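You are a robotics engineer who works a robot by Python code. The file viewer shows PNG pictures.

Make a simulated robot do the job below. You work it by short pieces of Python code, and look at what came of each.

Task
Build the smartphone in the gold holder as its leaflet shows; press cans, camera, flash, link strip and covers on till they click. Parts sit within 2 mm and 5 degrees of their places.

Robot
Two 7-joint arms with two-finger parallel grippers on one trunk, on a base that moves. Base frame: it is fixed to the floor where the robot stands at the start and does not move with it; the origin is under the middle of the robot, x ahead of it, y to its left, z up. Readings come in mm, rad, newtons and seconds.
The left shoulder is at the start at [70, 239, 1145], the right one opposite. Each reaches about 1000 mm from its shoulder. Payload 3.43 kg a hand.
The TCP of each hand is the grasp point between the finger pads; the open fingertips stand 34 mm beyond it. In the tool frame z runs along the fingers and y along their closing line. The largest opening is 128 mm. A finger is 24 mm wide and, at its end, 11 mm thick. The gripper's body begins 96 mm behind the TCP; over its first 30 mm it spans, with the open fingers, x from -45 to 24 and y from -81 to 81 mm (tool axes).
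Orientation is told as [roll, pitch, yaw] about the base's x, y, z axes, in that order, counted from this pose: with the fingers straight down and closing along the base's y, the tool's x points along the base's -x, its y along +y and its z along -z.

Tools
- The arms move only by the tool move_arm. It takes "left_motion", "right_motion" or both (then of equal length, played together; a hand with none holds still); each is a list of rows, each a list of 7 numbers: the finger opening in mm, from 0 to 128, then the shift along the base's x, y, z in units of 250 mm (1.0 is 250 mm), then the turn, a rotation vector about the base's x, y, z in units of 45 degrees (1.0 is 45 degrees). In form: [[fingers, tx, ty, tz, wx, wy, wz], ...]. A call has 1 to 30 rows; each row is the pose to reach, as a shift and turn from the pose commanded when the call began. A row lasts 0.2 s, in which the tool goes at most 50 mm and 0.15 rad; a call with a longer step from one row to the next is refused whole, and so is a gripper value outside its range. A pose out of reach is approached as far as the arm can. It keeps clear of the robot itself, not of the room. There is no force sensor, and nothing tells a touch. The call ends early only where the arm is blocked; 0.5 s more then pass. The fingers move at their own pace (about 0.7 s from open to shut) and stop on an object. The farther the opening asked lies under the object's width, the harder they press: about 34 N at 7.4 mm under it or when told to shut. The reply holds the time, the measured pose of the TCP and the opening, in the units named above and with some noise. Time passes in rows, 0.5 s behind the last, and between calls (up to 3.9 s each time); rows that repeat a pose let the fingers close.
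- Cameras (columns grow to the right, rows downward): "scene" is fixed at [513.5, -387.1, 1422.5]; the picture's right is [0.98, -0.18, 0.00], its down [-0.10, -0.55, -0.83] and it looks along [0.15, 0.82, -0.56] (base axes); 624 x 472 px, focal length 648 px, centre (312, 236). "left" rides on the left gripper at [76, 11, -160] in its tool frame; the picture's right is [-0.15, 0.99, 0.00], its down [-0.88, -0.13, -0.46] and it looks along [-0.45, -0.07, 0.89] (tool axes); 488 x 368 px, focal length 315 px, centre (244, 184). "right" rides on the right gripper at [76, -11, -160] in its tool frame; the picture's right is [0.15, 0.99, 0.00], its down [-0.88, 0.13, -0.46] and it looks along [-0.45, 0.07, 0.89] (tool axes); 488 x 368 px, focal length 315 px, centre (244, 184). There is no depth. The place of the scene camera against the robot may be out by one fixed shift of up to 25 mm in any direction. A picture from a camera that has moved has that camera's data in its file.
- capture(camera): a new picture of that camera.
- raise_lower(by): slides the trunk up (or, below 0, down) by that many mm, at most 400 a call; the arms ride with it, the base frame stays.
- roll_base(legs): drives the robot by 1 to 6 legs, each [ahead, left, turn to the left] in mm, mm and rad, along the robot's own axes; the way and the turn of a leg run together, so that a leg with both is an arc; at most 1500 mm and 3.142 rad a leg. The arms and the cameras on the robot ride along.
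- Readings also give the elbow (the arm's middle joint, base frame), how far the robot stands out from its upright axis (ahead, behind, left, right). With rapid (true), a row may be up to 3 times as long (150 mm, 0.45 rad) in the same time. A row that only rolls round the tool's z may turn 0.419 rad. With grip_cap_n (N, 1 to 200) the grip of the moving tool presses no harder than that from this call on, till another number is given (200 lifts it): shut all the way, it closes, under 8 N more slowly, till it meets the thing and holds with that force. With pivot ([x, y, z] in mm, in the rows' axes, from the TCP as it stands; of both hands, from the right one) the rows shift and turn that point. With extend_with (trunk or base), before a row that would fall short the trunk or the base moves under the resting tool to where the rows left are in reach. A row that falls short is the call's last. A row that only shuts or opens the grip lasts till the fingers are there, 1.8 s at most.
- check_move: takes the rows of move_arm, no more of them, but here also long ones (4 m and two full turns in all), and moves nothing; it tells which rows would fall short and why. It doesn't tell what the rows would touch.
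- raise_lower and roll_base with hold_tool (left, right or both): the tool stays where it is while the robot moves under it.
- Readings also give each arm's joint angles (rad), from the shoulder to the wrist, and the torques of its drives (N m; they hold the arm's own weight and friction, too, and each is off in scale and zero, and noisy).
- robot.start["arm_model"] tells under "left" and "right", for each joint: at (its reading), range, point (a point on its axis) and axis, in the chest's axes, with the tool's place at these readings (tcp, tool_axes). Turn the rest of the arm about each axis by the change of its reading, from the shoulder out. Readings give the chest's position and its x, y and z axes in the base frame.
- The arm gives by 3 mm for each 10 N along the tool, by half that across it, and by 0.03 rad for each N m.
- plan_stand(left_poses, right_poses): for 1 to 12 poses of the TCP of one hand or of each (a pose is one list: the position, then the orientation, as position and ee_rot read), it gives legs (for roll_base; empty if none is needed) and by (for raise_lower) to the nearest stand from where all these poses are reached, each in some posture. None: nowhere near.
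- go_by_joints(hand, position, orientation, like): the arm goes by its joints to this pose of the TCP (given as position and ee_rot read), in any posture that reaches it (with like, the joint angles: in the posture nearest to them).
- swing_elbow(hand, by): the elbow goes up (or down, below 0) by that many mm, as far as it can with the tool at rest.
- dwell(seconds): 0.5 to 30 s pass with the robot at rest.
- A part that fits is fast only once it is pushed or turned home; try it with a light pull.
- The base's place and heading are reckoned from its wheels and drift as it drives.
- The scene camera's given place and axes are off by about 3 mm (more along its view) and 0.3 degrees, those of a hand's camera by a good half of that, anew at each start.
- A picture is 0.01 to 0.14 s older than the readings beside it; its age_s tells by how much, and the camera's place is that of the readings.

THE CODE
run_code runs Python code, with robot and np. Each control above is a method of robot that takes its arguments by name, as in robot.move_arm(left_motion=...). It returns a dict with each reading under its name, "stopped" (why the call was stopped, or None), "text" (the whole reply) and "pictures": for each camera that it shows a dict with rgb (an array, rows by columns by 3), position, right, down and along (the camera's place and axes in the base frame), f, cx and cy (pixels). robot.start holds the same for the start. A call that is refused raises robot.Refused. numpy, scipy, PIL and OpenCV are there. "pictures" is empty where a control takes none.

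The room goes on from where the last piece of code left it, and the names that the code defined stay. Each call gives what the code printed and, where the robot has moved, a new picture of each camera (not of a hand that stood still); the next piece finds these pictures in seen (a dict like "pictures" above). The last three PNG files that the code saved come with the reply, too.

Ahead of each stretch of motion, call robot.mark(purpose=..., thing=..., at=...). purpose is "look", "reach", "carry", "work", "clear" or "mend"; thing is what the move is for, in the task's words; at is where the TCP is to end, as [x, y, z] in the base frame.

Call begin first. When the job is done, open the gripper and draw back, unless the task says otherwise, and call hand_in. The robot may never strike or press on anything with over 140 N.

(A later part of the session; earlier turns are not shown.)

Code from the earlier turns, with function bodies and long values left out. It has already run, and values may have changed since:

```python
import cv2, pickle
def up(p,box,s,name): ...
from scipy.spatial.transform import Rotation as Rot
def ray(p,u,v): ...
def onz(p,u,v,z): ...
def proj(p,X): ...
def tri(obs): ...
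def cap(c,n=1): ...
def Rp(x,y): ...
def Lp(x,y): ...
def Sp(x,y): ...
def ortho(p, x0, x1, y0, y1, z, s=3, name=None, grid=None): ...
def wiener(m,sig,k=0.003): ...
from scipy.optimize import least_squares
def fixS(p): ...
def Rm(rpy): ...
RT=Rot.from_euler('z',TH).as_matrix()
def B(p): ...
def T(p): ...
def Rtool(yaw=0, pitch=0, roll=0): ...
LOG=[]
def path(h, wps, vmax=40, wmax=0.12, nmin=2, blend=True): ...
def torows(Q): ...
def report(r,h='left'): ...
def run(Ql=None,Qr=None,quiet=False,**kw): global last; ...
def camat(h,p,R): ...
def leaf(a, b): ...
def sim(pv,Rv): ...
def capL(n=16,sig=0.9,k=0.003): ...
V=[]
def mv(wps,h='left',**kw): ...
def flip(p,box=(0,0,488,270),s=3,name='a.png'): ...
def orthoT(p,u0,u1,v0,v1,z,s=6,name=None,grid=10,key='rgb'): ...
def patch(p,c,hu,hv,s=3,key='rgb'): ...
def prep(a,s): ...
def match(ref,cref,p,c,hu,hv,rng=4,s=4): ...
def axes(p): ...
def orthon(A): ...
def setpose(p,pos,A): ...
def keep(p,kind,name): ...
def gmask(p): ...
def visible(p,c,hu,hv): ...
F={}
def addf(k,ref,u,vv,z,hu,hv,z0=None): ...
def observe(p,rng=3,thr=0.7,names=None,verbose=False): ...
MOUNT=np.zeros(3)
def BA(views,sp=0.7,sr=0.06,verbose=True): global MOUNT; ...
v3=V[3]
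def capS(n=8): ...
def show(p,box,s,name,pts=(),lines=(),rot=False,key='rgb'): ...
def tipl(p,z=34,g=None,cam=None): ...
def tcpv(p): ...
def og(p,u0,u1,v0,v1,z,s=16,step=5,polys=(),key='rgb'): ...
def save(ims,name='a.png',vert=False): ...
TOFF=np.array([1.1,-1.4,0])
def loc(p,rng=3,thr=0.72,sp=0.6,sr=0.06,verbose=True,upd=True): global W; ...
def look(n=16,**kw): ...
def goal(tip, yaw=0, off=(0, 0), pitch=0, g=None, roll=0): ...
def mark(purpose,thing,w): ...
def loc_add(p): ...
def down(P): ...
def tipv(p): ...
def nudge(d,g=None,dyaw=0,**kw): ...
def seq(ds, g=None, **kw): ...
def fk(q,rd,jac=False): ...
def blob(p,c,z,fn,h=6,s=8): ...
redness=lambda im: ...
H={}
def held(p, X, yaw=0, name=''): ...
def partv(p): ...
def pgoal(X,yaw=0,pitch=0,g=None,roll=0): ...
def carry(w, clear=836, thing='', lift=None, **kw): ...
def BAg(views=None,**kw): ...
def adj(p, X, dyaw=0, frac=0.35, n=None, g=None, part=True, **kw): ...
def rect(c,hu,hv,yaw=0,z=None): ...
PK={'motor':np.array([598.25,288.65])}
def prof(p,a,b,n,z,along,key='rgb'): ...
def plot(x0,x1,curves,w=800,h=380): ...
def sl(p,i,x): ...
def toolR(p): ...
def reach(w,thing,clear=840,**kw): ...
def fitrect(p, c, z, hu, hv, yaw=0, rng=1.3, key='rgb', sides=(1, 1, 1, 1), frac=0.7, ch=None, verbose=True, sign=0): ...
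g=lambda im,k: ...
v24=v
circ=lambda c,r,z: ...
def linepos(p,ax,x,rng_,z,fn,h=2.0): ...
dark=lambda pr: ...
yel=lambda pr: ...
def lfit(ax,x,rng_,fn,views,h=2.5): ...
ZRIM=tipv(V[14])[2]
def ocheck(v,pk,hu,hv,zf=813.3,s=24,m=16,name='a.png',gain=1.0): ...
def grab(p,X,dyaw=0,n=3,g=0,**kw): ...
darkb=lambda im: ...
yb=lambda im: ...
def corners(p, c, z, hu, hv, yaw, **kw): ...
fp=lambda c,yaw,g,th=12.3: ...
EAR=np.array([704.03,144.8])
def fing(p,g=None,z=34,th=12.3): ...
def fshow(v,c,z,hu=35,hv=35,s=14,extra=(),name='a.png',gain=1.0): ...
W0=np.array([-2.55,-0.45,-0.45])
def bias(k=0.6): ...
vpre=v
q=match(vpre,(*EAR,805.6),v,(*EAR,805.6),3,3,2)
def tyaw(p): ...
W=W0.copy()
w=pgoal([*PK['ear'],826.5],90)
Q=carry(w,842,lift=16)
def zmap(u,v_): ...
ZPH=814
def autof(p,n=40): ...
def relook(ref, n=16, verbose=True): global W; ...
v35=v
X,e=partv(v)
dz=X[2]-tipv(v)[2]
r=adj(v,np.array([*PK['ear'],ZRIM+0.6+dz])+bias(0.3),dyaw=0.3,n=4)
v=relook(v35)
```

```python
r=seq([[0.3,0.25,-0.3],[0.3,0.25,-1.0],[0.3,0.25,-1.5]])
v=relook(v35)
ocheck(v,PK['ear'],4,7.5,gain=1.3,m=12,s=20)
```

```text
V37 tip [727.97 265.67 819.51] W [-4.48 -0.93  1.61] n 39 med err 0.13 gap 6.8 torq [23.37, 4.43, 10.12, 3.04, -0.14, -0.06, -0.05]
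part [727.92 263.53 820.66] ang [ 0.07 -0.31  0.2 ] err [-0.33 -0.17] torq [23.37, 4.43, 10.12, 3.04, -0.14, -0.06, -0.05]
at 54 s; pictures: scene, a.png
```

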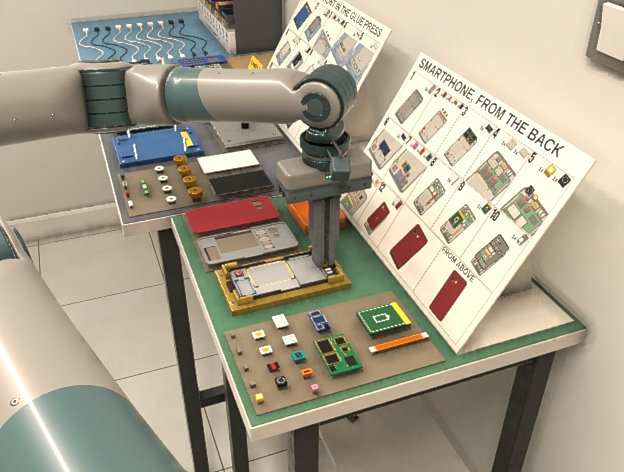

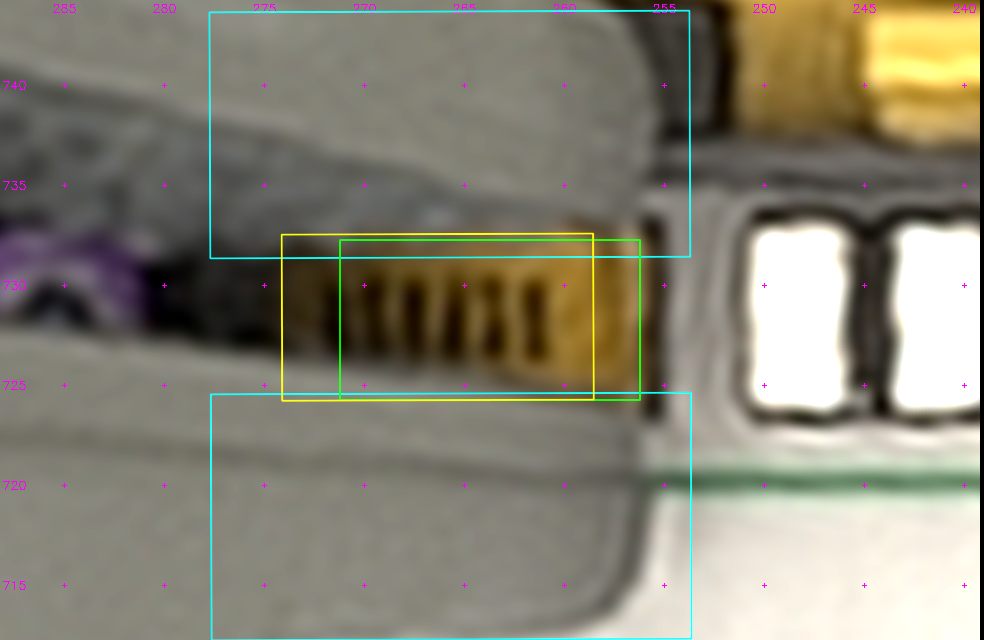

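```python
r=seq([[0.1,-0.1,1.0],[0.1,-0.1,1.7]])
v=relook(v35)
X,e=partv(v);print(X,X[:2]-PK['ear'])
```

```text
V38 tip [727.98 265.67 819.43] W [-4.57 -0.81 -0.17] n 37 med err 0.11 gap 6.8 torq [24.15, 4.32, 9.99, 2.94, 0.02, -0.31, -0.05]
[727.93 263.54 820.59] [-0.32 -0.16]
at 55 s; pictures: scene
```

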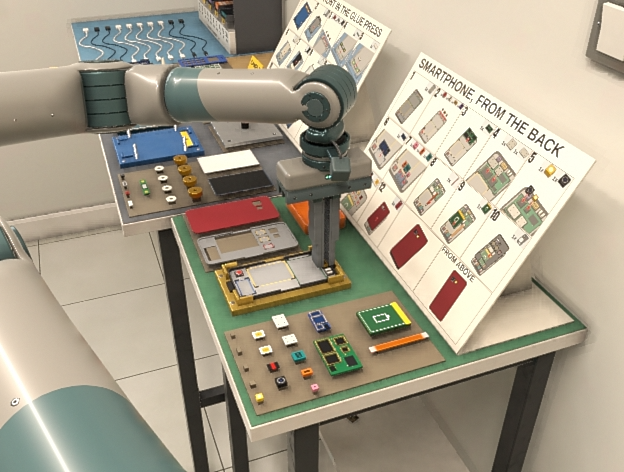

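```python
r=seq([[0.1,0,0.8]])
v=relook(v35)
X,e=partv(v);print(X,X[:2]-PK['ear'])
```

```text
V39 tip [727.66 265.86 821.03] W [-4.98 -0.65  0.63] n 39 med err 0.16 gap 6.8 torq [25.47, 4.07, 10.76, 2.65, -0.08, -0.14, -0.07]
[727.61 263.72 822.18] [-0.64  0.02]
at 56 s; pictures: scene
```

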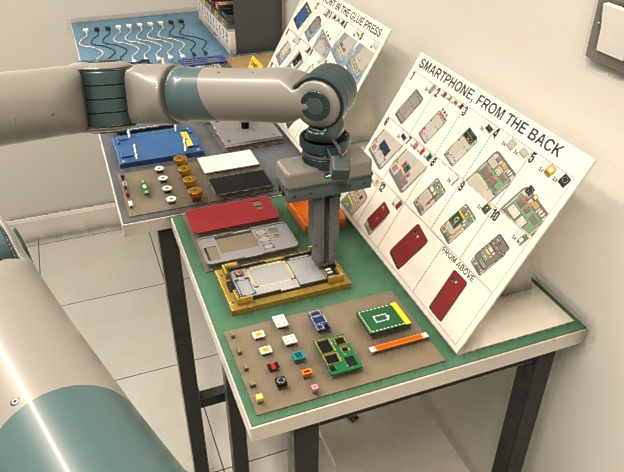

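```python
r=seq([[0.5,-0.1,-0.9]])
v=relook(v35)
X,e=partv(v);print(X,X[:2]-PK['ear'])
```

```text
V40 tip [728.56 265.71 819.78] W [-4.55 -0.69  0.29] n 37 med err 0.11 gap 6.8 torq [24.52, 3.7, 10.57, 2.84, -0.16, -0.01, -0.08]
[728.51 263.57 820.94] [ 0.26 -0.13]
at 56 s; pictures: scene
```

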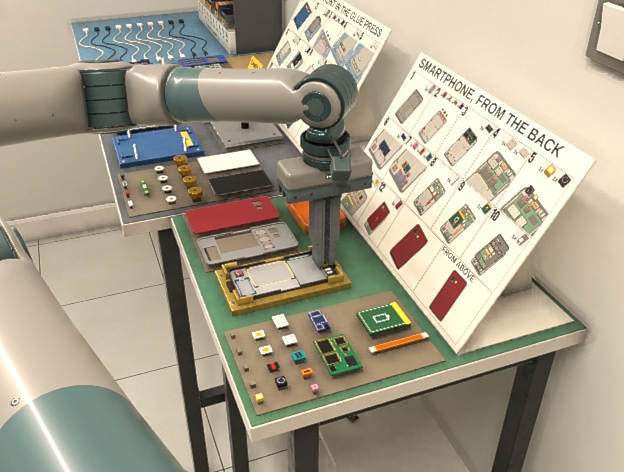

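```python
r=seq([[0,0,0,12]])
v=relook(v35)
im=og(v,712,744,232,295,818.0,22,polys=[(rect(PK['ear'],4,7.5),(255,255,0)),(rect(PK['white']+[.25,0],4,5.5),(255,255,0))])
save([np.clip(im*1.2,0,255).astype(np.uint8)])
save([og(v3,640,705,40,122,812.3,13),og(V[33],640,705,40,122,812.3,13)],'b.png',vert=True)
save([og(v35,665,730,218,310,813.3,13),og(v24,665,730,218,310,813.3,13)],'c.png',vert=True)
```

```text
V41 tip [728.52 265.74 819.49] W [-4.57 -0.63 -0.01] n 37 med err 0.11 gap 12.0 torq [24.04, 3.94, 10.41, 2.74, -0.06, -0.18, -0.08]
at 57 s; pictures: scene, left, a.png, b.png, c.png
```

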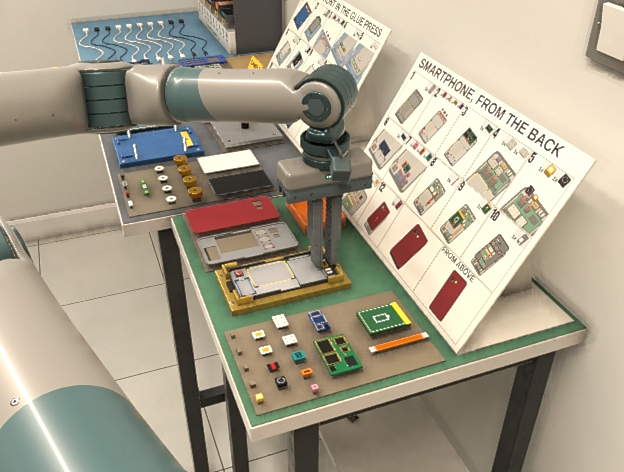

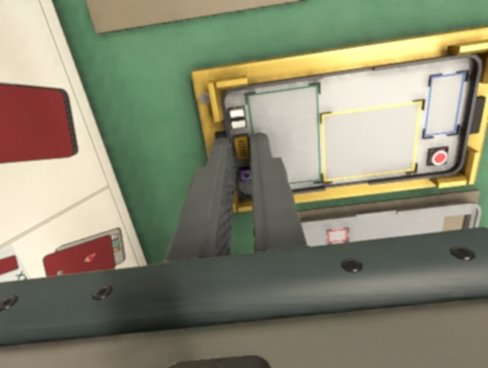

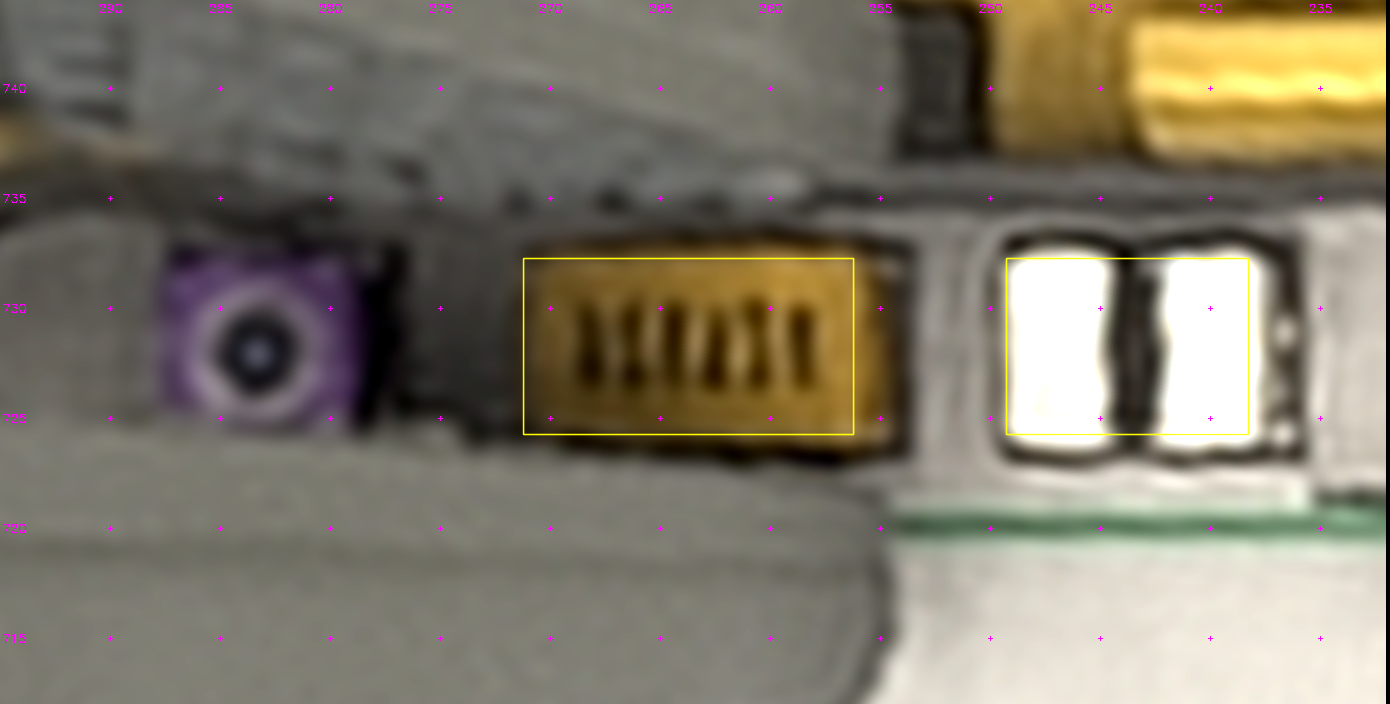

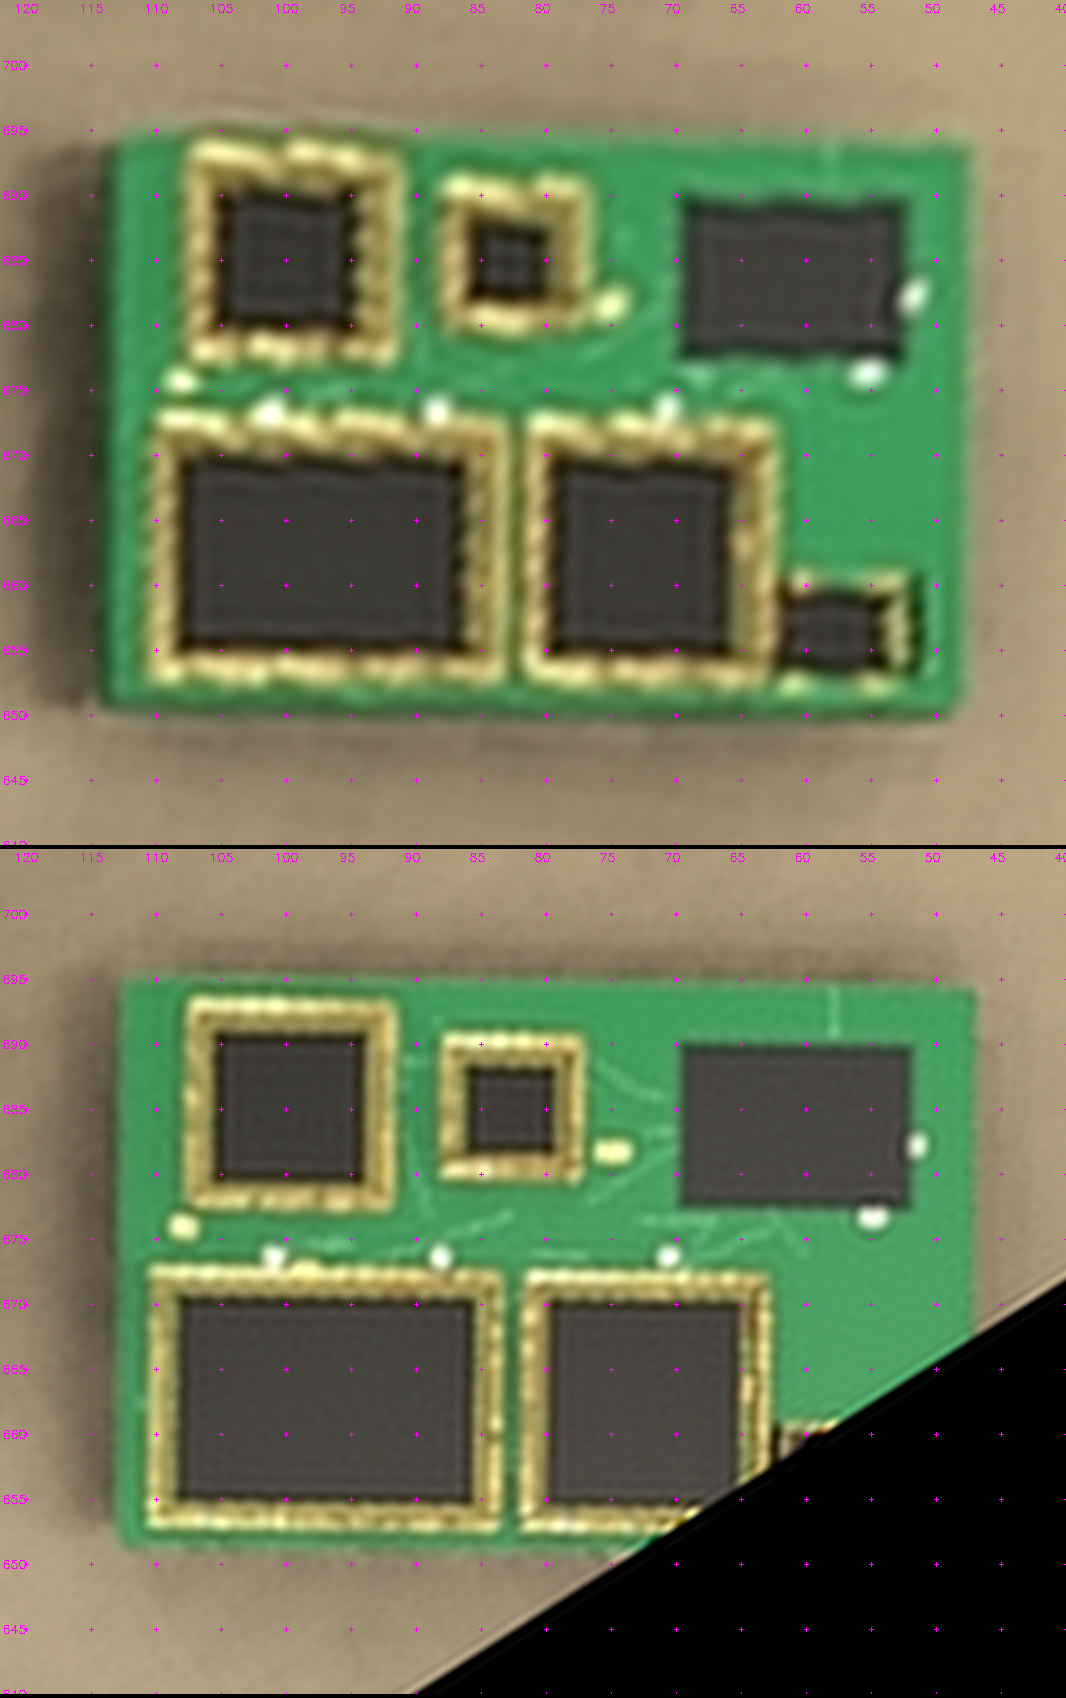

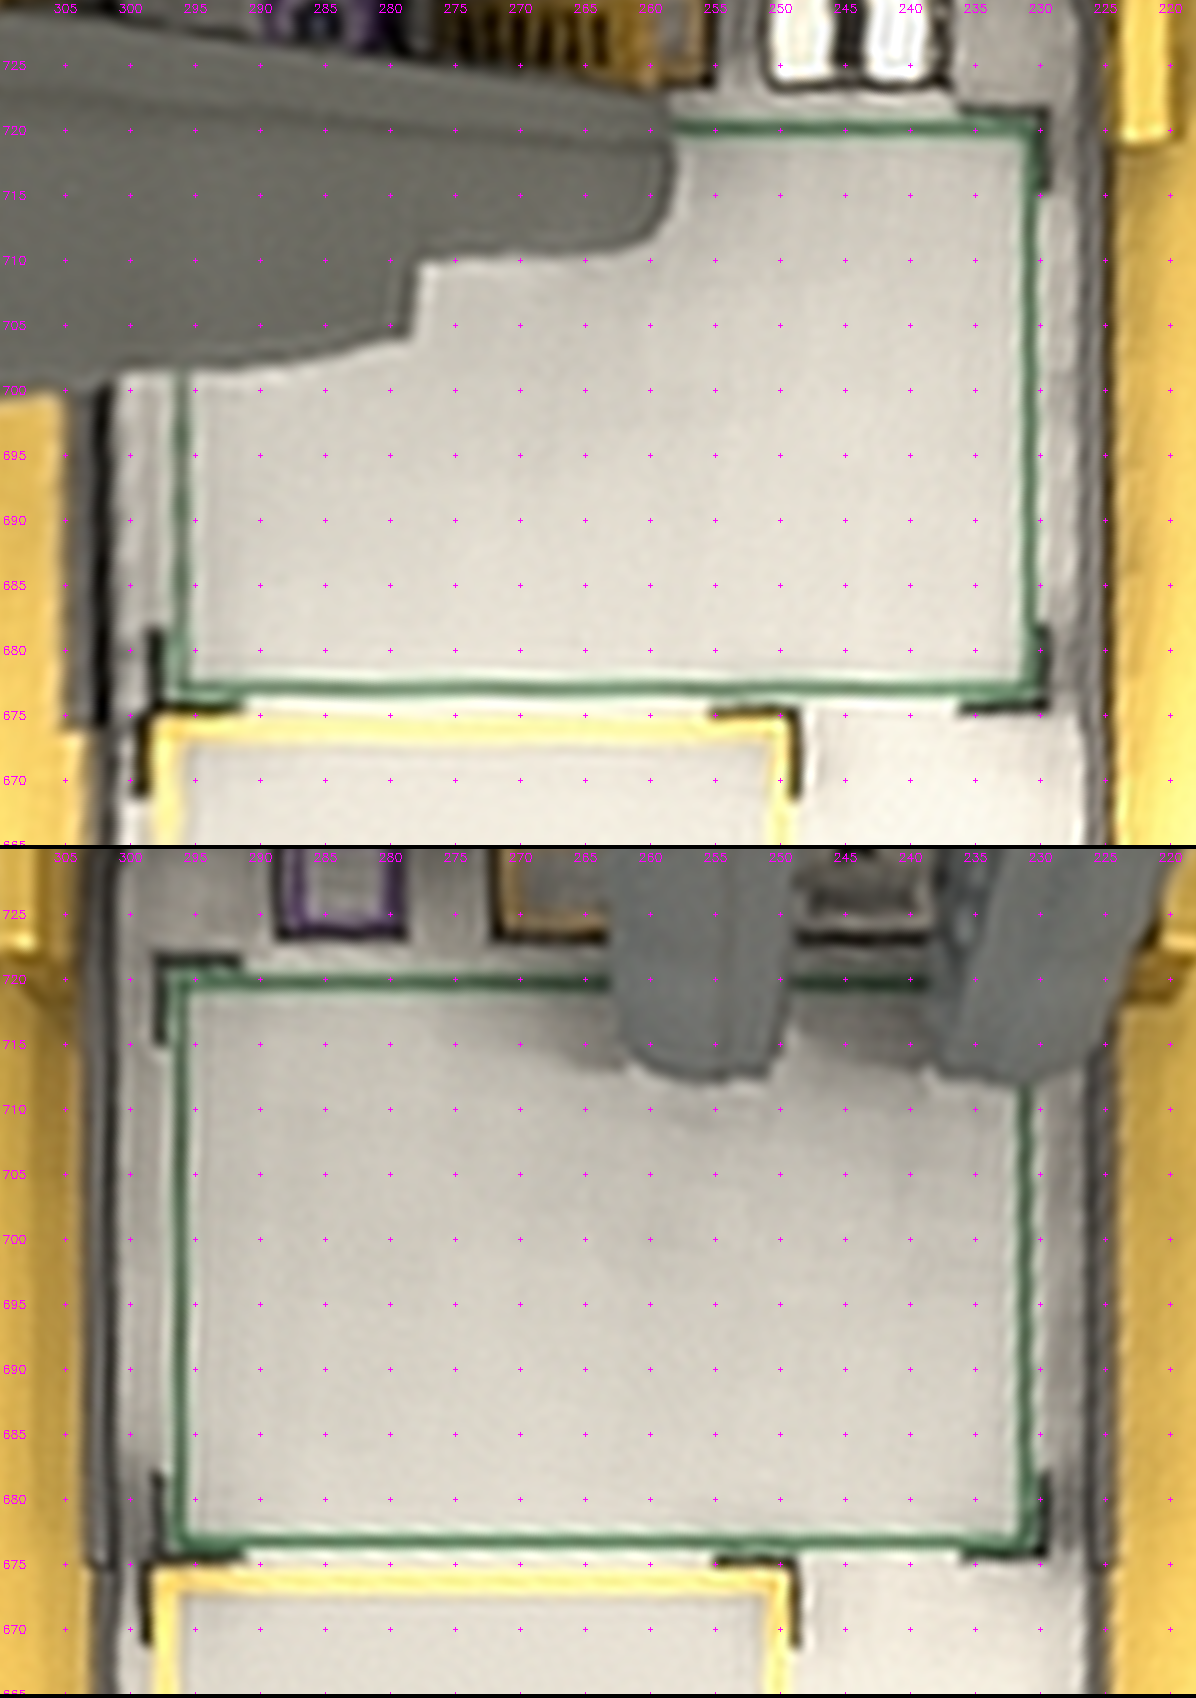

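```python
F['pk_ear']['alive']=False
MB=np.array([672.7,80.1]);W=np.array([-2.5,-0.7,-0.3])
w=goal([*MB,818.5],-0.5,g=70)
r=reach(w,'main board')
v=look()
fshow(v,MB,812.3,35,60,12,extra=[(rect(MB,22,33,-0.5),(0,255,0))])
fitrect(v,MB,812.3,22,33,-0.5,ch=(1,-1,0),sides=(1,1,0,0),frac=0.6)
```

```text
V42 tip [672.58  80.62 818.78] W [-2.62 -0.21 -0.02] dcam [-1.01 -0.77 -0.61] [-0.07  0.05 -0.03] tcpread-vis [ 2.2  -0.01  0.32] rot [0.05 0.   0.02] gap 69.5
    cam:0.13 canL:0.27 canS:0.08 teal:0.10 orange:0.08 pink:0.03 mbchip:0.14 mbcan:0.09 mbcam:0.07 stripEnd:0.13 pk_mb2:1.03 mbc_R:0.38
   V42 edges [22.23 22.15   nan   nan] centre [672.74  80.1 ] size 44.38576085892467 nan
at 62 s; pictures: scene, left, a.png
```

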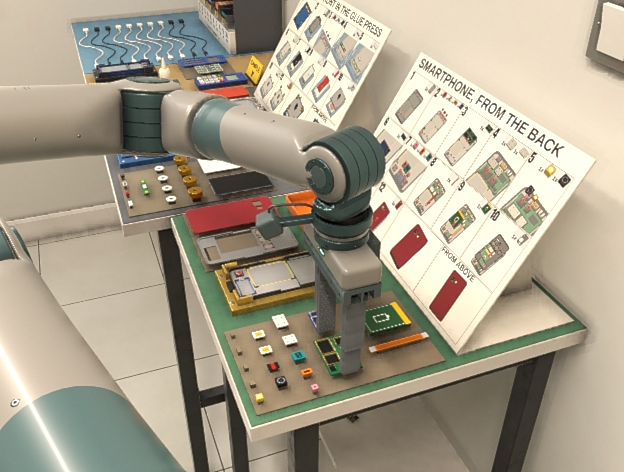

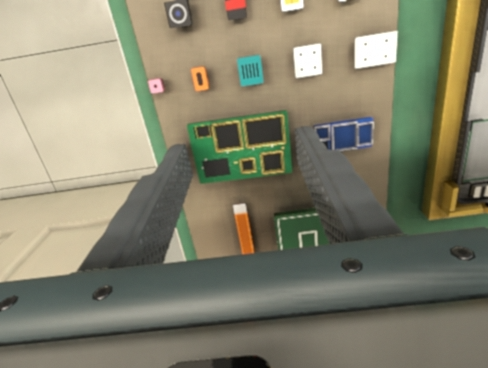

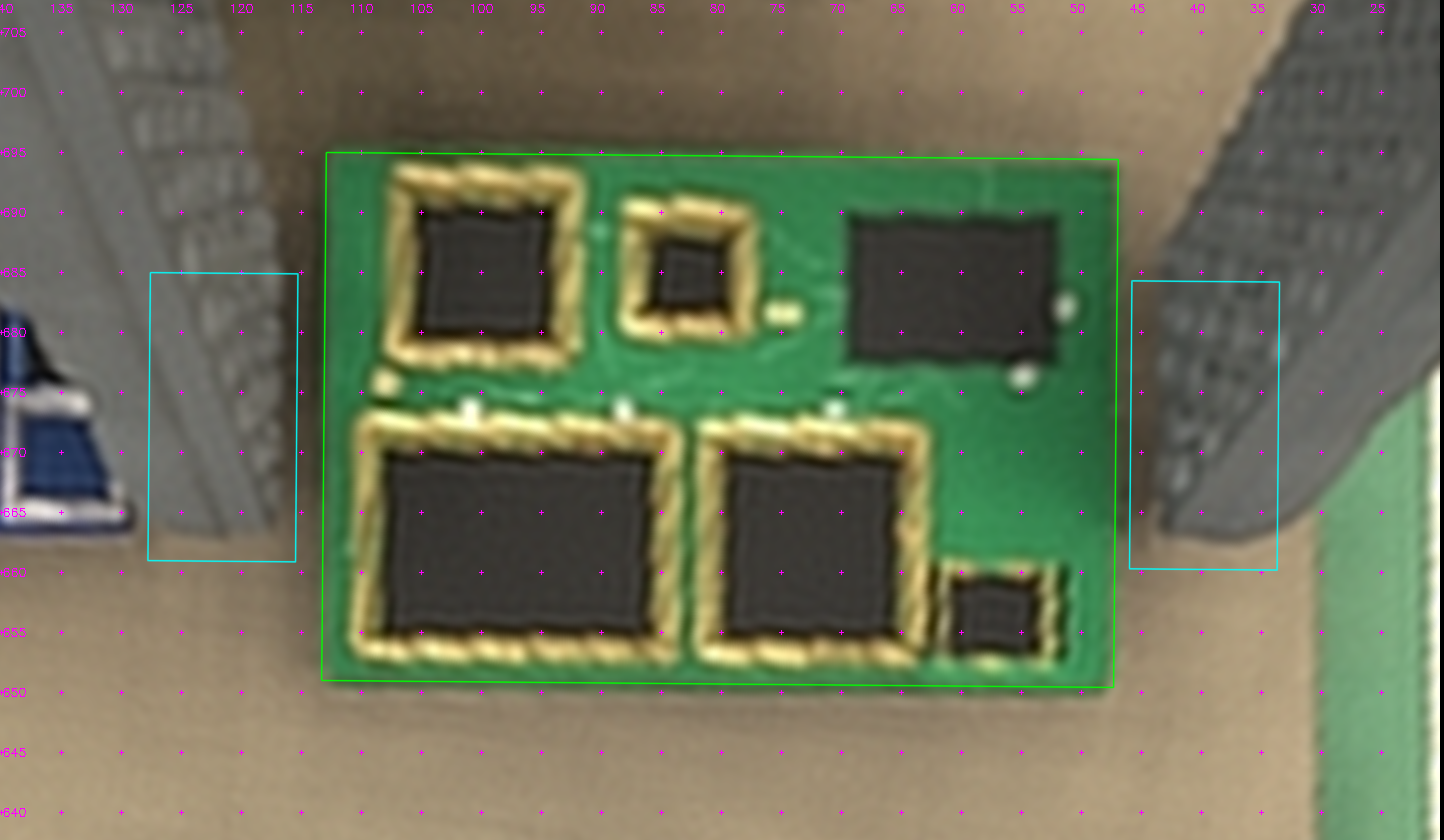

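```python
def trif(ref,c,hu,hv,views,rng=2,thr=0.7):
    o=[(ref,*proj(ref,B(c)))];nm=[]
    for p in views:
        if p is ref or not visible(p,c,hu,hv): continue
        q=match(ref,c,p,c,hu,hv,rng)
        if q and q[1]>thr:o.append((p,*q[0]));nm.append(p['name'])
    if len(o)<2: return None
    X,e=tri(o);print(np.round(c,1),'->',T(X),e,nm);return T(X)
vs=[v3,V[5],V[8],V[32],V[33],v24]
for c,h in [((681.6,74.8,812.3),(2,2)),((683.5,60.7,812.3),(8,10)),((676,55,812.3),(2,2)),((662,97,812.3),(11,14))]: trif(v,np.array(c),*h,vs)
A=[plot(646,654,[(prof(p,(646,0),(654,0),81,812.3,[(0,u) for u in np.arange(84,110,.5)])[:,k_],p['name']+sl(p,0,650)) for p in (V[5],V[8],v) ]) for k_ in (0,1)]
save(A)
```

```text
[681.6  74.8 812.3] -> [681.93  74.71 811.46] [0.02, 0.05, 0.04, 0.02] ['V3', 'V32', 'V33']
[683.5  60.7 812.3] -> [683.85  60.56 811.52] [0.02, 0.02, 0.03, 0.02] ['V3', 'V32', 'V33']
[676.   55.  812.3] -> [676.44  54.76 811.23] [0.04, 0.01, 0.04, 0.01] ['V3', 'V32', 'V33']
[662.   97.  812.3] -> [662.    96.94 812.36] [0.07, 0.03, 0.01, 0.02, 0.06, 0.01] ['V3', 'V5', 'V8', 'V32', 'V33']
at 62 s; pictures: a.png
```

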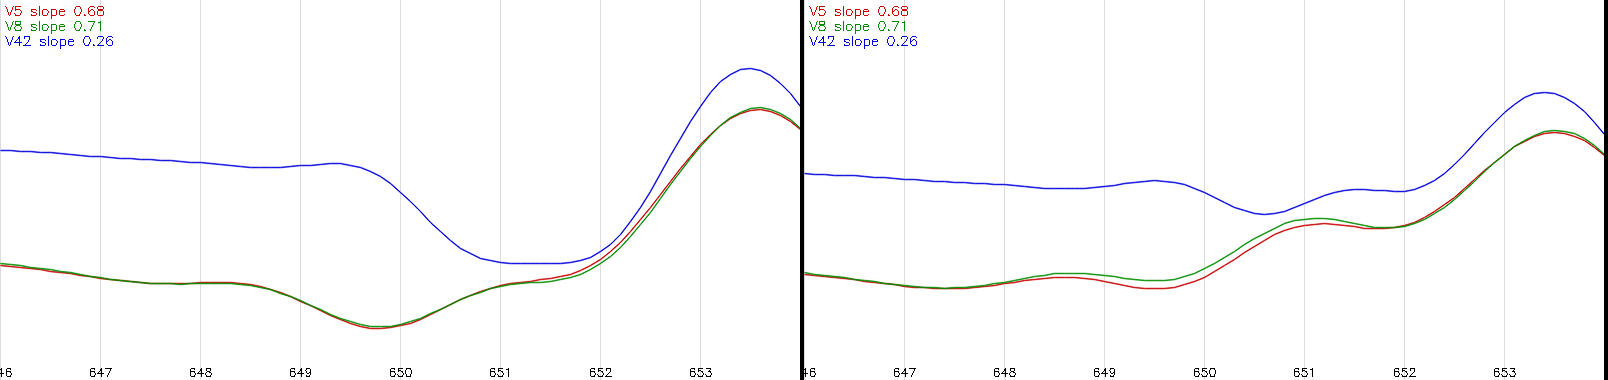

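```python
vpre=v
o,c=fitrect(v,MB,811.35,22,33,-0.5,ch=(1,-1,0),frac=0.6)
o,c=fitrect(V[33],MB,811.35,22,33,-0.5,ch=(1,-1,0),frac=0.3,sides=(1,0,1,0))
r=grab(v,np.array([672.9,80.05,810.75])+bias(0.4),n=4)
v=relook(vpre)
fshow(v,MB,811.35,35,60,12,extra=[(rect(MB,22,33,-0.5),(0,255,0))])
for c in [(683.5,60.7,811.5),(662,97,812.3),(685,99,812.3)]:print(match(vpre,c,v,c,7,7,2)[1:])
```

```text
V42 edges [22.57 22.05 32.96 33.06] centre [672.96  80.05] size 44.623238324760706 66.0109348088094
   V33 edges [22.21   nan 32.77   nan] centre [672.7  80.1] size nan nan
V43 tip [673.72  79.47 809.94] W [-1.64 -0.93 -1.  ] n 25 med err 0.11 gap 65.5 torq [26.79, 0.56, 10.95, 3.24, -0.15, -0.14, 0.0]
(0.9707164168357849, array([ 1.17, -0.33,  0.  ]))
(0.9619104266166687, array([0.8 , 0.13, 0.  ]))
(0.9549762606620789, array([ 0.8 , -0.22,  0.  ]))
at 64 s; pictures: scene, left, a.png
```

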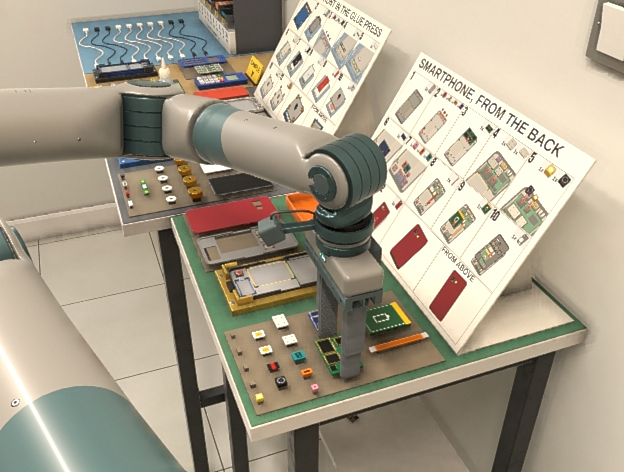

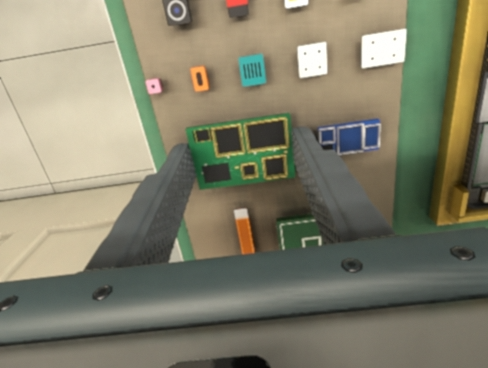

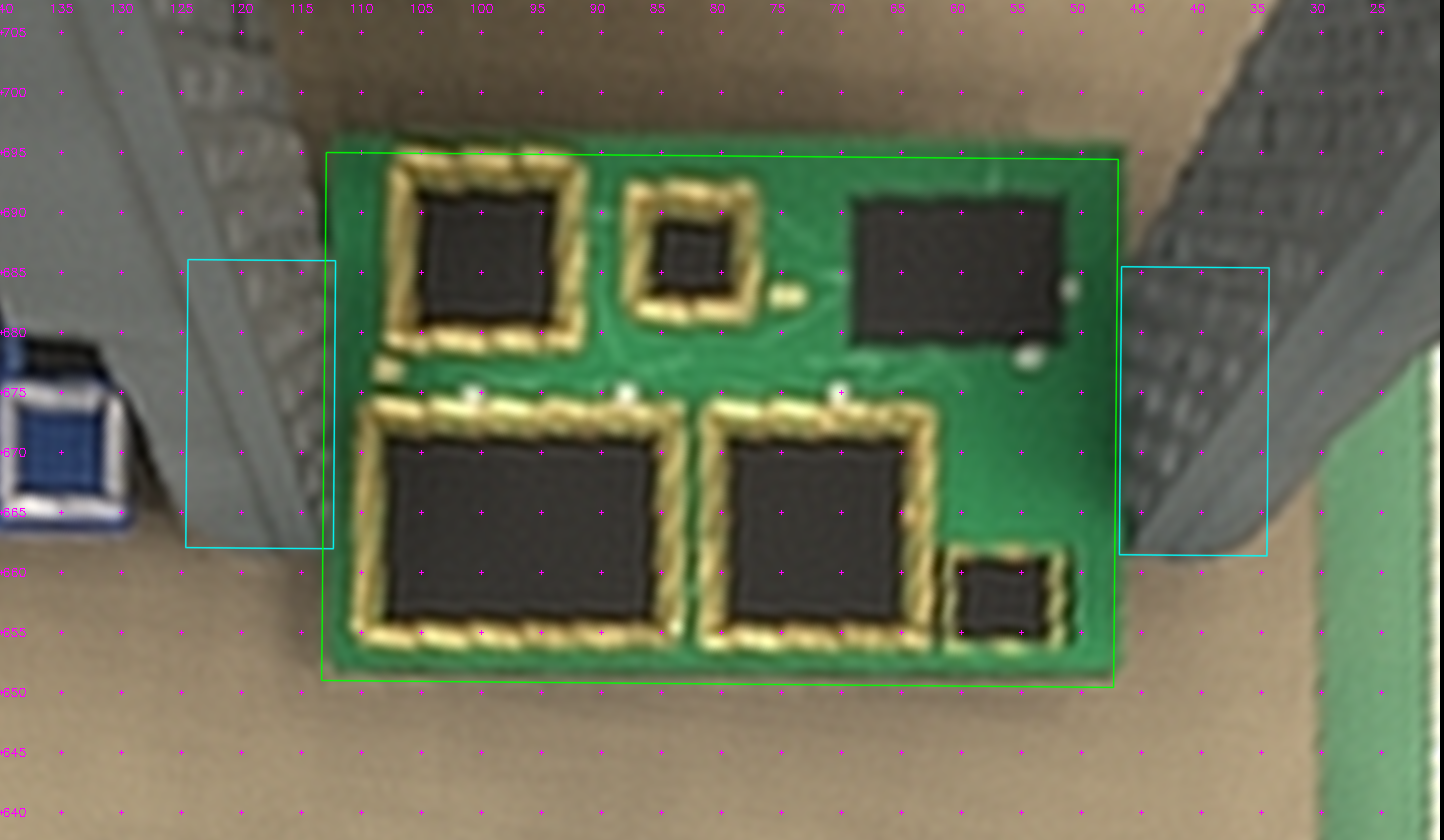

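```python
for k in ['mbchip','mbcan','mbcam','pk_mb2']:F[k]['alive']=False
v=V[43];v['d']=np.zeros(6);loc(v)
def rigid(ref,p,cs,h=6,rng=2,dz=0):
    A=[];Bq=[]
    for c in cs:
        c=np.array(c,float);hh=h if np.ndim(h) else (h,h)
        q=match(ref,c,p,c+[0,0,dz],*hh,rng)
        if q and q[1]>0.7: A.append(c[:2]);Bq.append(c[:2]+q[2][:2])
    A=np.array(A);Bq=np.array(Bq);a=A-A.mean(0);b=Bq-Bq.mean(0)
    th=np.arctan2((a[:,0]*b[:,1]-a[:,1]*b[:,0]).sum(),(a*b).sum());R=np.array([[np.cos(th),-np.sin(th)],[np.sin(th),np.cos(th)]])
    print('n',len(A),'rot %.2f'%np.degrees(th),'shift',Bq.mean(0)-A.mean(0),'scale %.4f'%np.sqrt((b**2).sum()/(a**2).sum()),'res',np.abs(a@R.T-b).max().round(2))
    return lambda x:R@(np.array(x[:2])-A.mean(0))+Bq.mean(0),np.degrees(th)
f_,th=rigid(vpre,v,[(683.5,66,811.5),(683.5,56,811.5),(670,86,812.3),(656,104,812.3),(685,99,812.3),(685,82,812.3),(657,58,812.3),(656,80,812.3)])
print(f_((672.85,80.05)),th-0.55,tyaw(v))
```

```text
V43 tip [673.68  79.52 810.21] W [-1.71 -0.92 -0.73] dcam [-1.33  0.47 -0.61] [0.01 0.04 0.02] tcpread-vis [1.87 0.91 0.39] rot [0.18 0.18 0.11] gap 65.5
    canL:0.09 canS:0.05 teal:0.08 orange:0.09 pink:0.10 stripEnd:0.10
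n 8 rot 0.39 shift [ 1.05 -0.26] scale 1.0032 res 0.11
[673.89  79.8 ] -0.16440630560798858 -0.39307464166069456
at 64 s; pictures: none, as the robot has not moved
```

```python
held(v,[673.7,79.67,811.85],yaw=-0.2,name='main');H['size']=(22,33)
PK['main']=np.array([698.2,263.65]);W=W0.copy()
w=pgoal([*PK['main'],826.0],-0.3)
mark('carry','main board',w)
r=run(carry(w,842),quiet=True)
for k in ['mbc_R','mbc_L','pk_mb1']:F[k]['alive']=False
v=look();vref=v
ocheck(v,PK['main'],22,33,m=12,s=14)
```

```text
in hand at [-0.02  0.15 32.36]
V44 tip [698.56 263.4  824.1 ] W [-1.98 -0.55 -0.71] dcam [-1.31  0.38  0.03] [0.02 0.06 0.02] tcpread-vis [2.27 0.47 1.2 ] rot [ 0.01  0.33 -0.18] gap 65.5
    canL:0.14 pk_bat2:0.07 pk_bat4:0.02 sdpk:0.08 simpk:0.10 flhole:0.05 simpk2:0.24 simpk1:0.12 sdpk1:0.05 camhole:0.16 bat_c:0.02 sub_mid:0.13
part [698.59 263.55 825.74] ang [-0.17  0.15 -0.29] err [ 0.39 -0.1 ] torq [23.58, 3.87, 10.8, 2.73, -0.19, -0.03, -0.01]
at 67 s; pictures: scene, left, a.png
```

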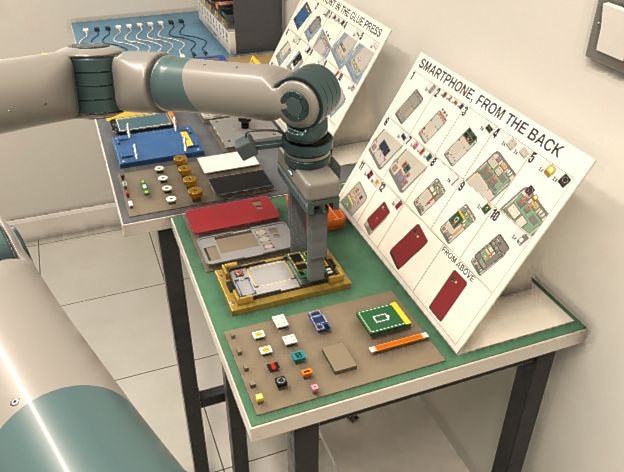

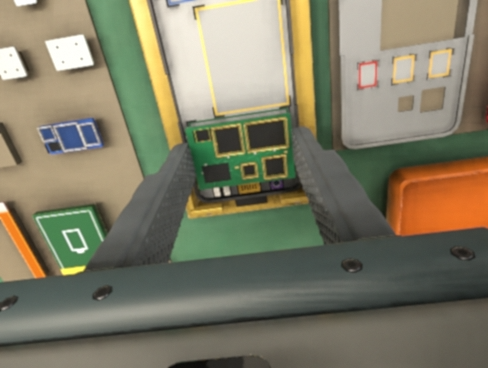

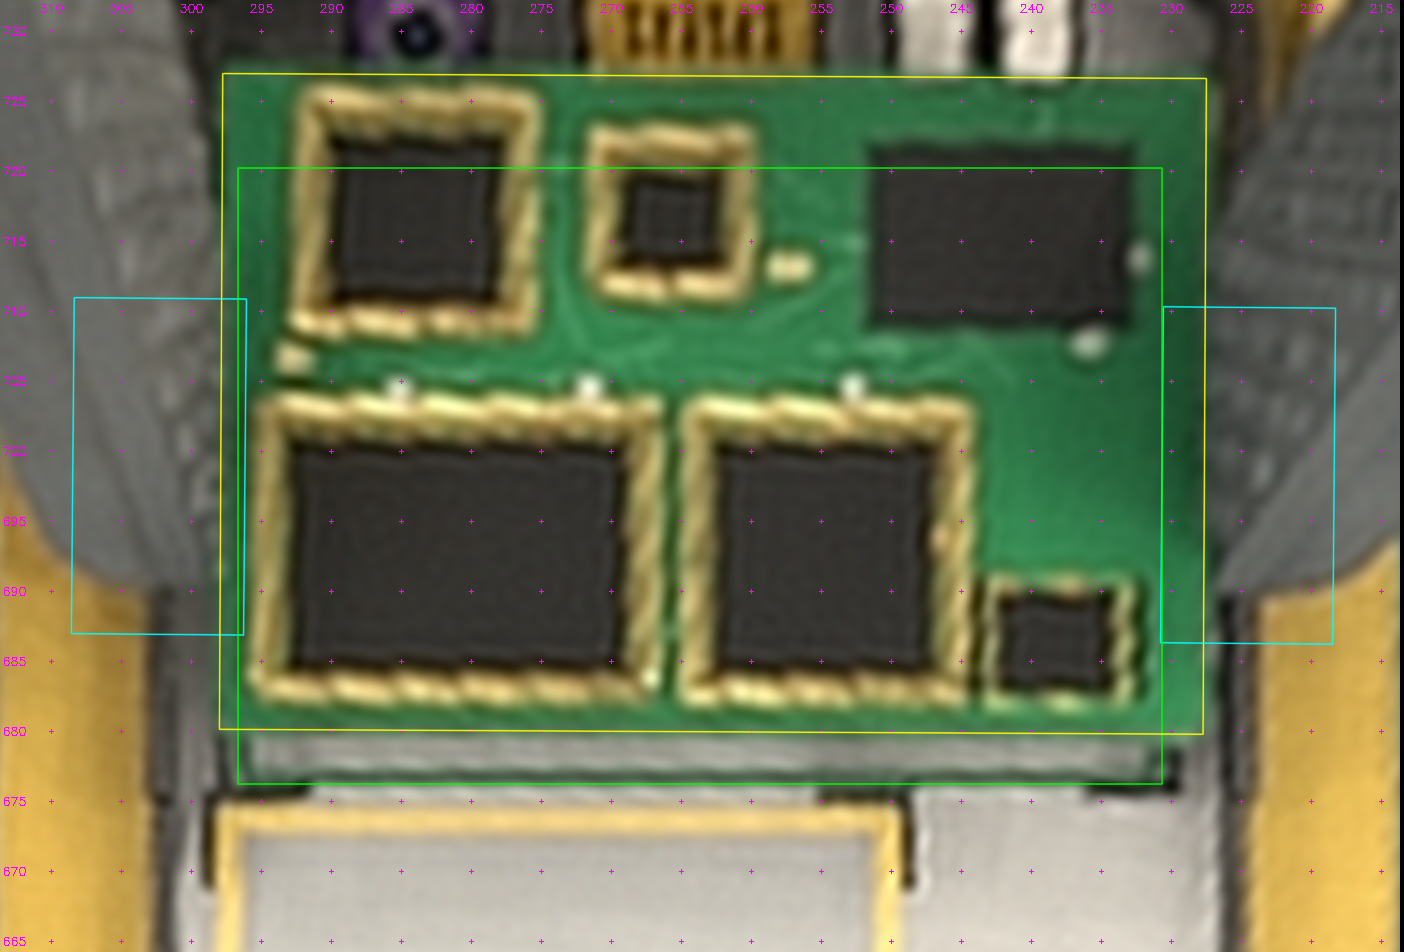

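```python
X,e=partv(v);dz=X[2]-tipv(v)[2]
r=adj(v,np.array([698.2,263.75,ZRIM+0.2+dz])+bias(0.5),dyaw=0.3,n=4)
v=relook(vref)
ocheck(v,PK['main'],22,33,m=8,s=14)
```

```text
V45 tip [698.4  264.24 818.77] W [-2.05  0.13 -0.8 ] n 40 med err 0.10 gap 65.5 torq [23.04, 3.96, 10.95, 2.35, -0.16, -0.04, -0.06]
part [698.43 264.39 820.4 ] ang [-0.16  0.13 -0.29] err [0.23 0.74] torq [23.04, 3.96, 10.95, 2.35, -0.16, -0.04, -0.06]
at 68 s; pictures: scene, left, a.png
```

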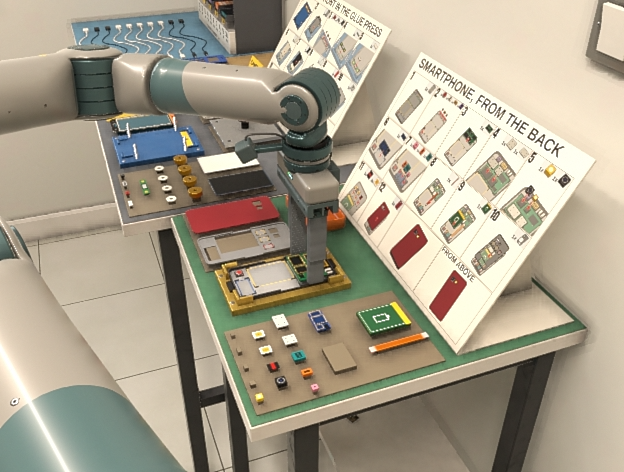

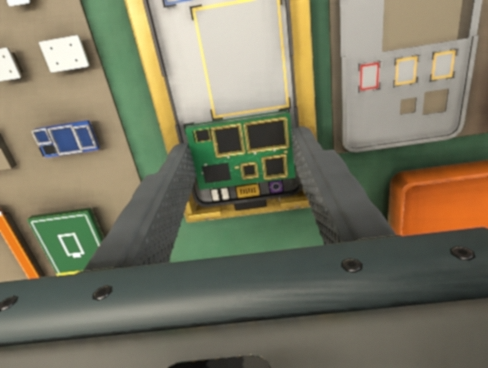

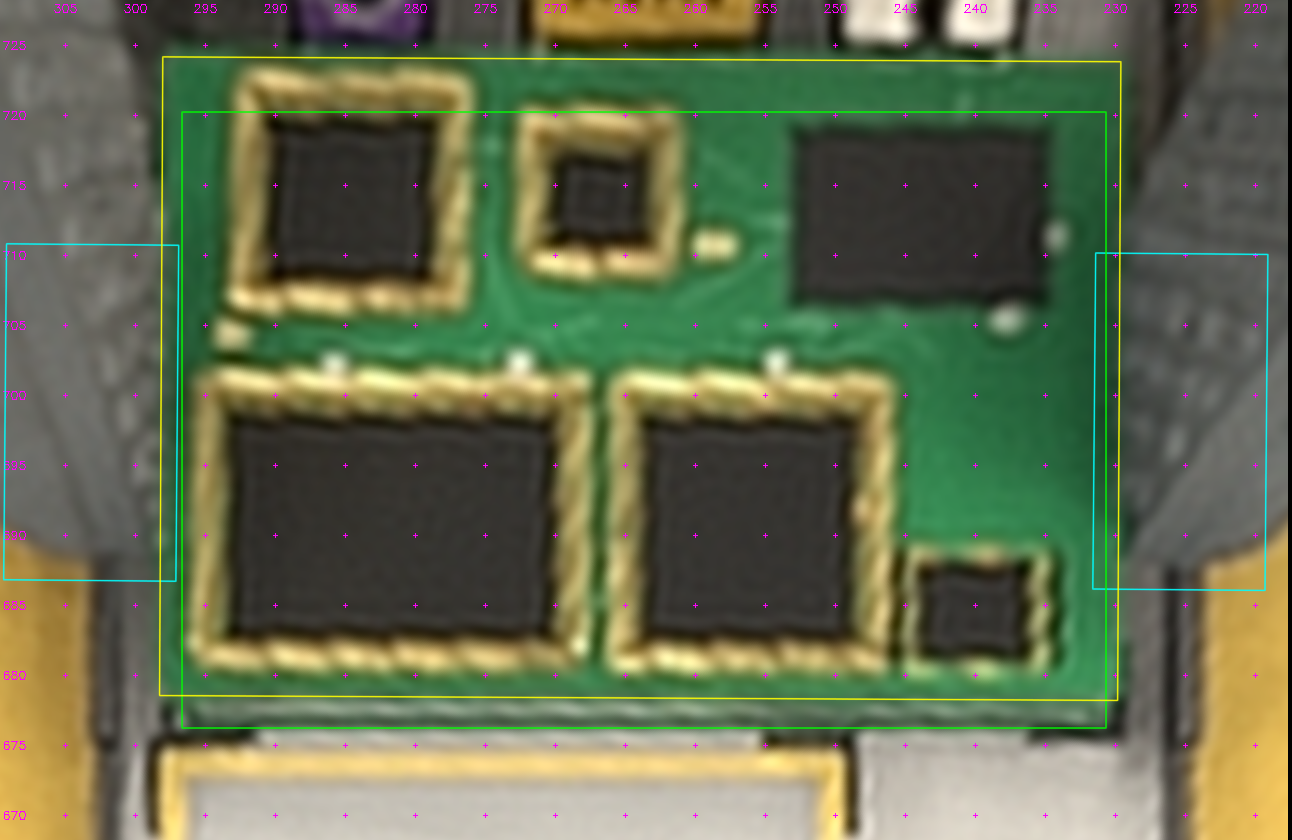

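```python
def inhand(ref,p,hu,hv,cs=None,h=(5,5)):
    # shift of the held part between two pictures, in the frame of the first
    q=dict(p);setpose(q,ref['position'],axes(ref));X,e=partv(ref)
    Rz=Rot.from_euler('z',e[2],degrees=True).as_matrix()
    cs=cs or [(a*hu,b*hv) for a in(-.6,0,.6) for b in(-.7,0,.7)]
    return rigid(ref,q,[X+Rz@np.array([a,b,0]) for a,b in cs],h)
inhand(V[43],V[44],22,33);inhand(V[43],V[45],22,33)
Q=np.array([np.r_[0,B([-0.1,-0.3,0.7]),0,0,np.radians(0.15)],np.r_[0,B([-0.1,-0.45,0.8]),0,0,np.radians(0.25)]])
r=run(Q,quiet=True)
v=relook(vref);X,e=partv(v);print(X,e,X[:2]-PK['main'])
```

```text
n 9 rot 0.06 shift [ 0.02 -0.01] scale 0.9993 res 0.06
n 9 rot 0.03 shift [ 0.01 -0.02] scale 0.9987 res 0.06
V46 tip [698.31 263.09 819.45] W [-2.02 -0.52 -0.92] n 40 med err 0.10 gap 65.5 torq [24.41, 3.08, 11.08, 2.03, -0.09, -0.23, -0.1]
[698.34 263.25 821.09] [-0.21  0.18  0.21] [ 0.14 -0.4 ]
at 69 s; pictures: scene
```

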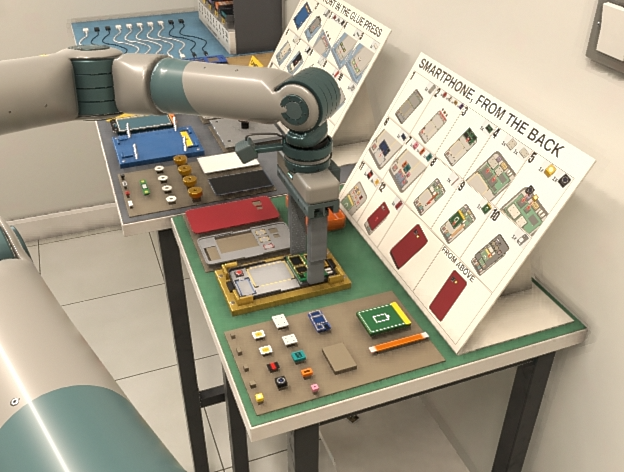

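```python
r=seq([[-0.1,0.3,-0.2],[-0.1,0.3,-1.0]])
v=relook(vref);X,e=partv(v);print(X,e,X[:2]-PK['main'])
```

```text
V47 tip [698.26 263.03 819.87] W [-1.98 -0.87  0.51] n 40 med err 0.10 gap 65.5 torq [23.39, 4.0, 10.95, 2.63, -0.17, -0.04, -0.06]
[698.28 263.19 821.51] [-0.23  0.17  0.21] [ 0.08 -0.46]
at 70 s; pictures: scene
```

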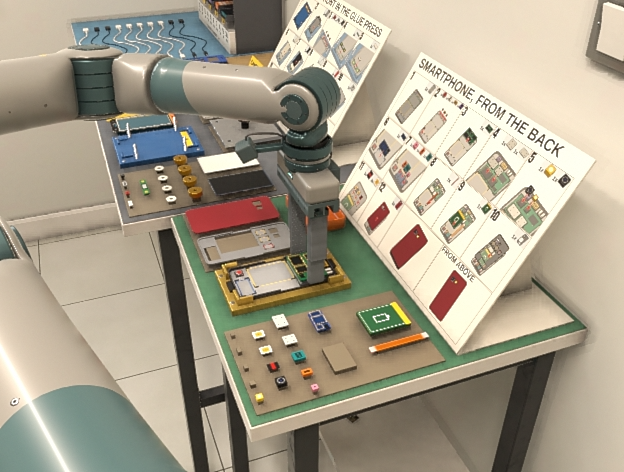

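```python
v=relook(vref,8);X,e=partv(v);print(X,e,X[:2]-PK['main'])
for i,l in enumerate(LOG[-14:]): print(l['r']['t'],T(l['cmd']['left']['p']),l['r']['left_joint angles'],l['r']['chest position'],l['r']['trunk travel left (down, up)'])
```

```text
V48 tip [698.26 263.03 819.87] W [-1.98 -0.87  0.51] n 40 med err 0.09 gap 65.5 torq [23.39, 4.0, 10.95, 2.63, -0.17, -0.04, -0.06]
[698.28 263.19 821.51] [-0.23  0.17  0.21] [ 0.08 -0.46]
49.3 [709.15 148.9  838.86] [1.262, 0.689, -1.241, 1.531, 1.326, -1.684, 1.684] [5.1, 0.4, 1143.8] [-625.0, 315.0]
52.3 [729.21 267.44 859.8 ] [1.241, 0.855, -1.148, 1.477, 1.335, -1.71, 2.309] [5.0, 1.2, 1143.2] [-625.0, 315.0]
53.6 [730.7  267.44 853.4 ] [1.232, 0.852, -1.148, 1.466, 1.328, -1.7, 2.311] [5.1, 1.2, 1143.1] [-625.0, 315.0]
54.3 [731.   267.69 851.9 ] [1.232, 0.852, -1.148, 1.466, 1.328, -1.7, 2.311] [5.0, 1.1, 1143.2] [-625.0, 315.0]
54.8 [731.1  267.59 853.6 ] [1.23, 0.852, -1.148, 1.466, 1.328, -1.7, 2.311] [4.9, 1.0, 1143.2] [-625.0, 315.0]
55.8 [731.2  267.59 854.4 ] [1.234, 0.852, -1.147, 1.468, 1.33, -1.703, 2.311] [5.0, 1.2, 1143.1] [-625.0, 315.0]
56.3 [731.7  267.49 853.5 ] [1.232, 0.85, -1.148, 1.464, 1.328, -1.702, 2.309] [5.1, 1.2, 1143.1] [-625.0, 315.0]
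56.9 [731.7  267.49 853.5 ] [1.232, 0.85, -1.147, 1.463, 1.328, -1.702, 2.307] [5.0, 1.1, 1143.2] [-625.0, 315.0]
61.9 [676.31  82.19 852.8 ] [1.299, 0.609, -1.285, 1.623, 1.349, -1.707, 1.143] [5.3, 0.8, 1144.1] [-625.0, 315.0]
64.0 [676.6   81.72 844.94] [1.288, 0.604, -1.288, 1.611, 1.342, -1.698, 1.136] [5.4, 0.7, 1144.1] [-625.0, 315.0]
66.7 [701.84 265.34 858.81] [1.286, 0.911, -1.255, 1.581, 1.398, -1.662, 0.813] [3.9, 0.5, 1143.0] [-625.0, 315.0]
67.7 [701.74 265.49 853.56] [1.279, 0.913, -1.257, 1.581, 1.393, -1.653, 0.812] [3.8, 0.5, 1143.0] [-625.0, 315.0]
68.8 [701.64 265.04 854.36] [1.279, 0.911, -1.255, 1.581, 1.395, -1.656, 0.82] [3.9, 0.5, 1143.0] [-625.0, 315.0]
69.6 [701.54 265.34 853.36] [1.279, 0.911, -1.255, 1.581, 1.395, -1.656, 0.822] [3.9, 0.5, 1143.0] [-625.0, 315.0]
at 70 s; pictures: none, as the robot has not moved
```

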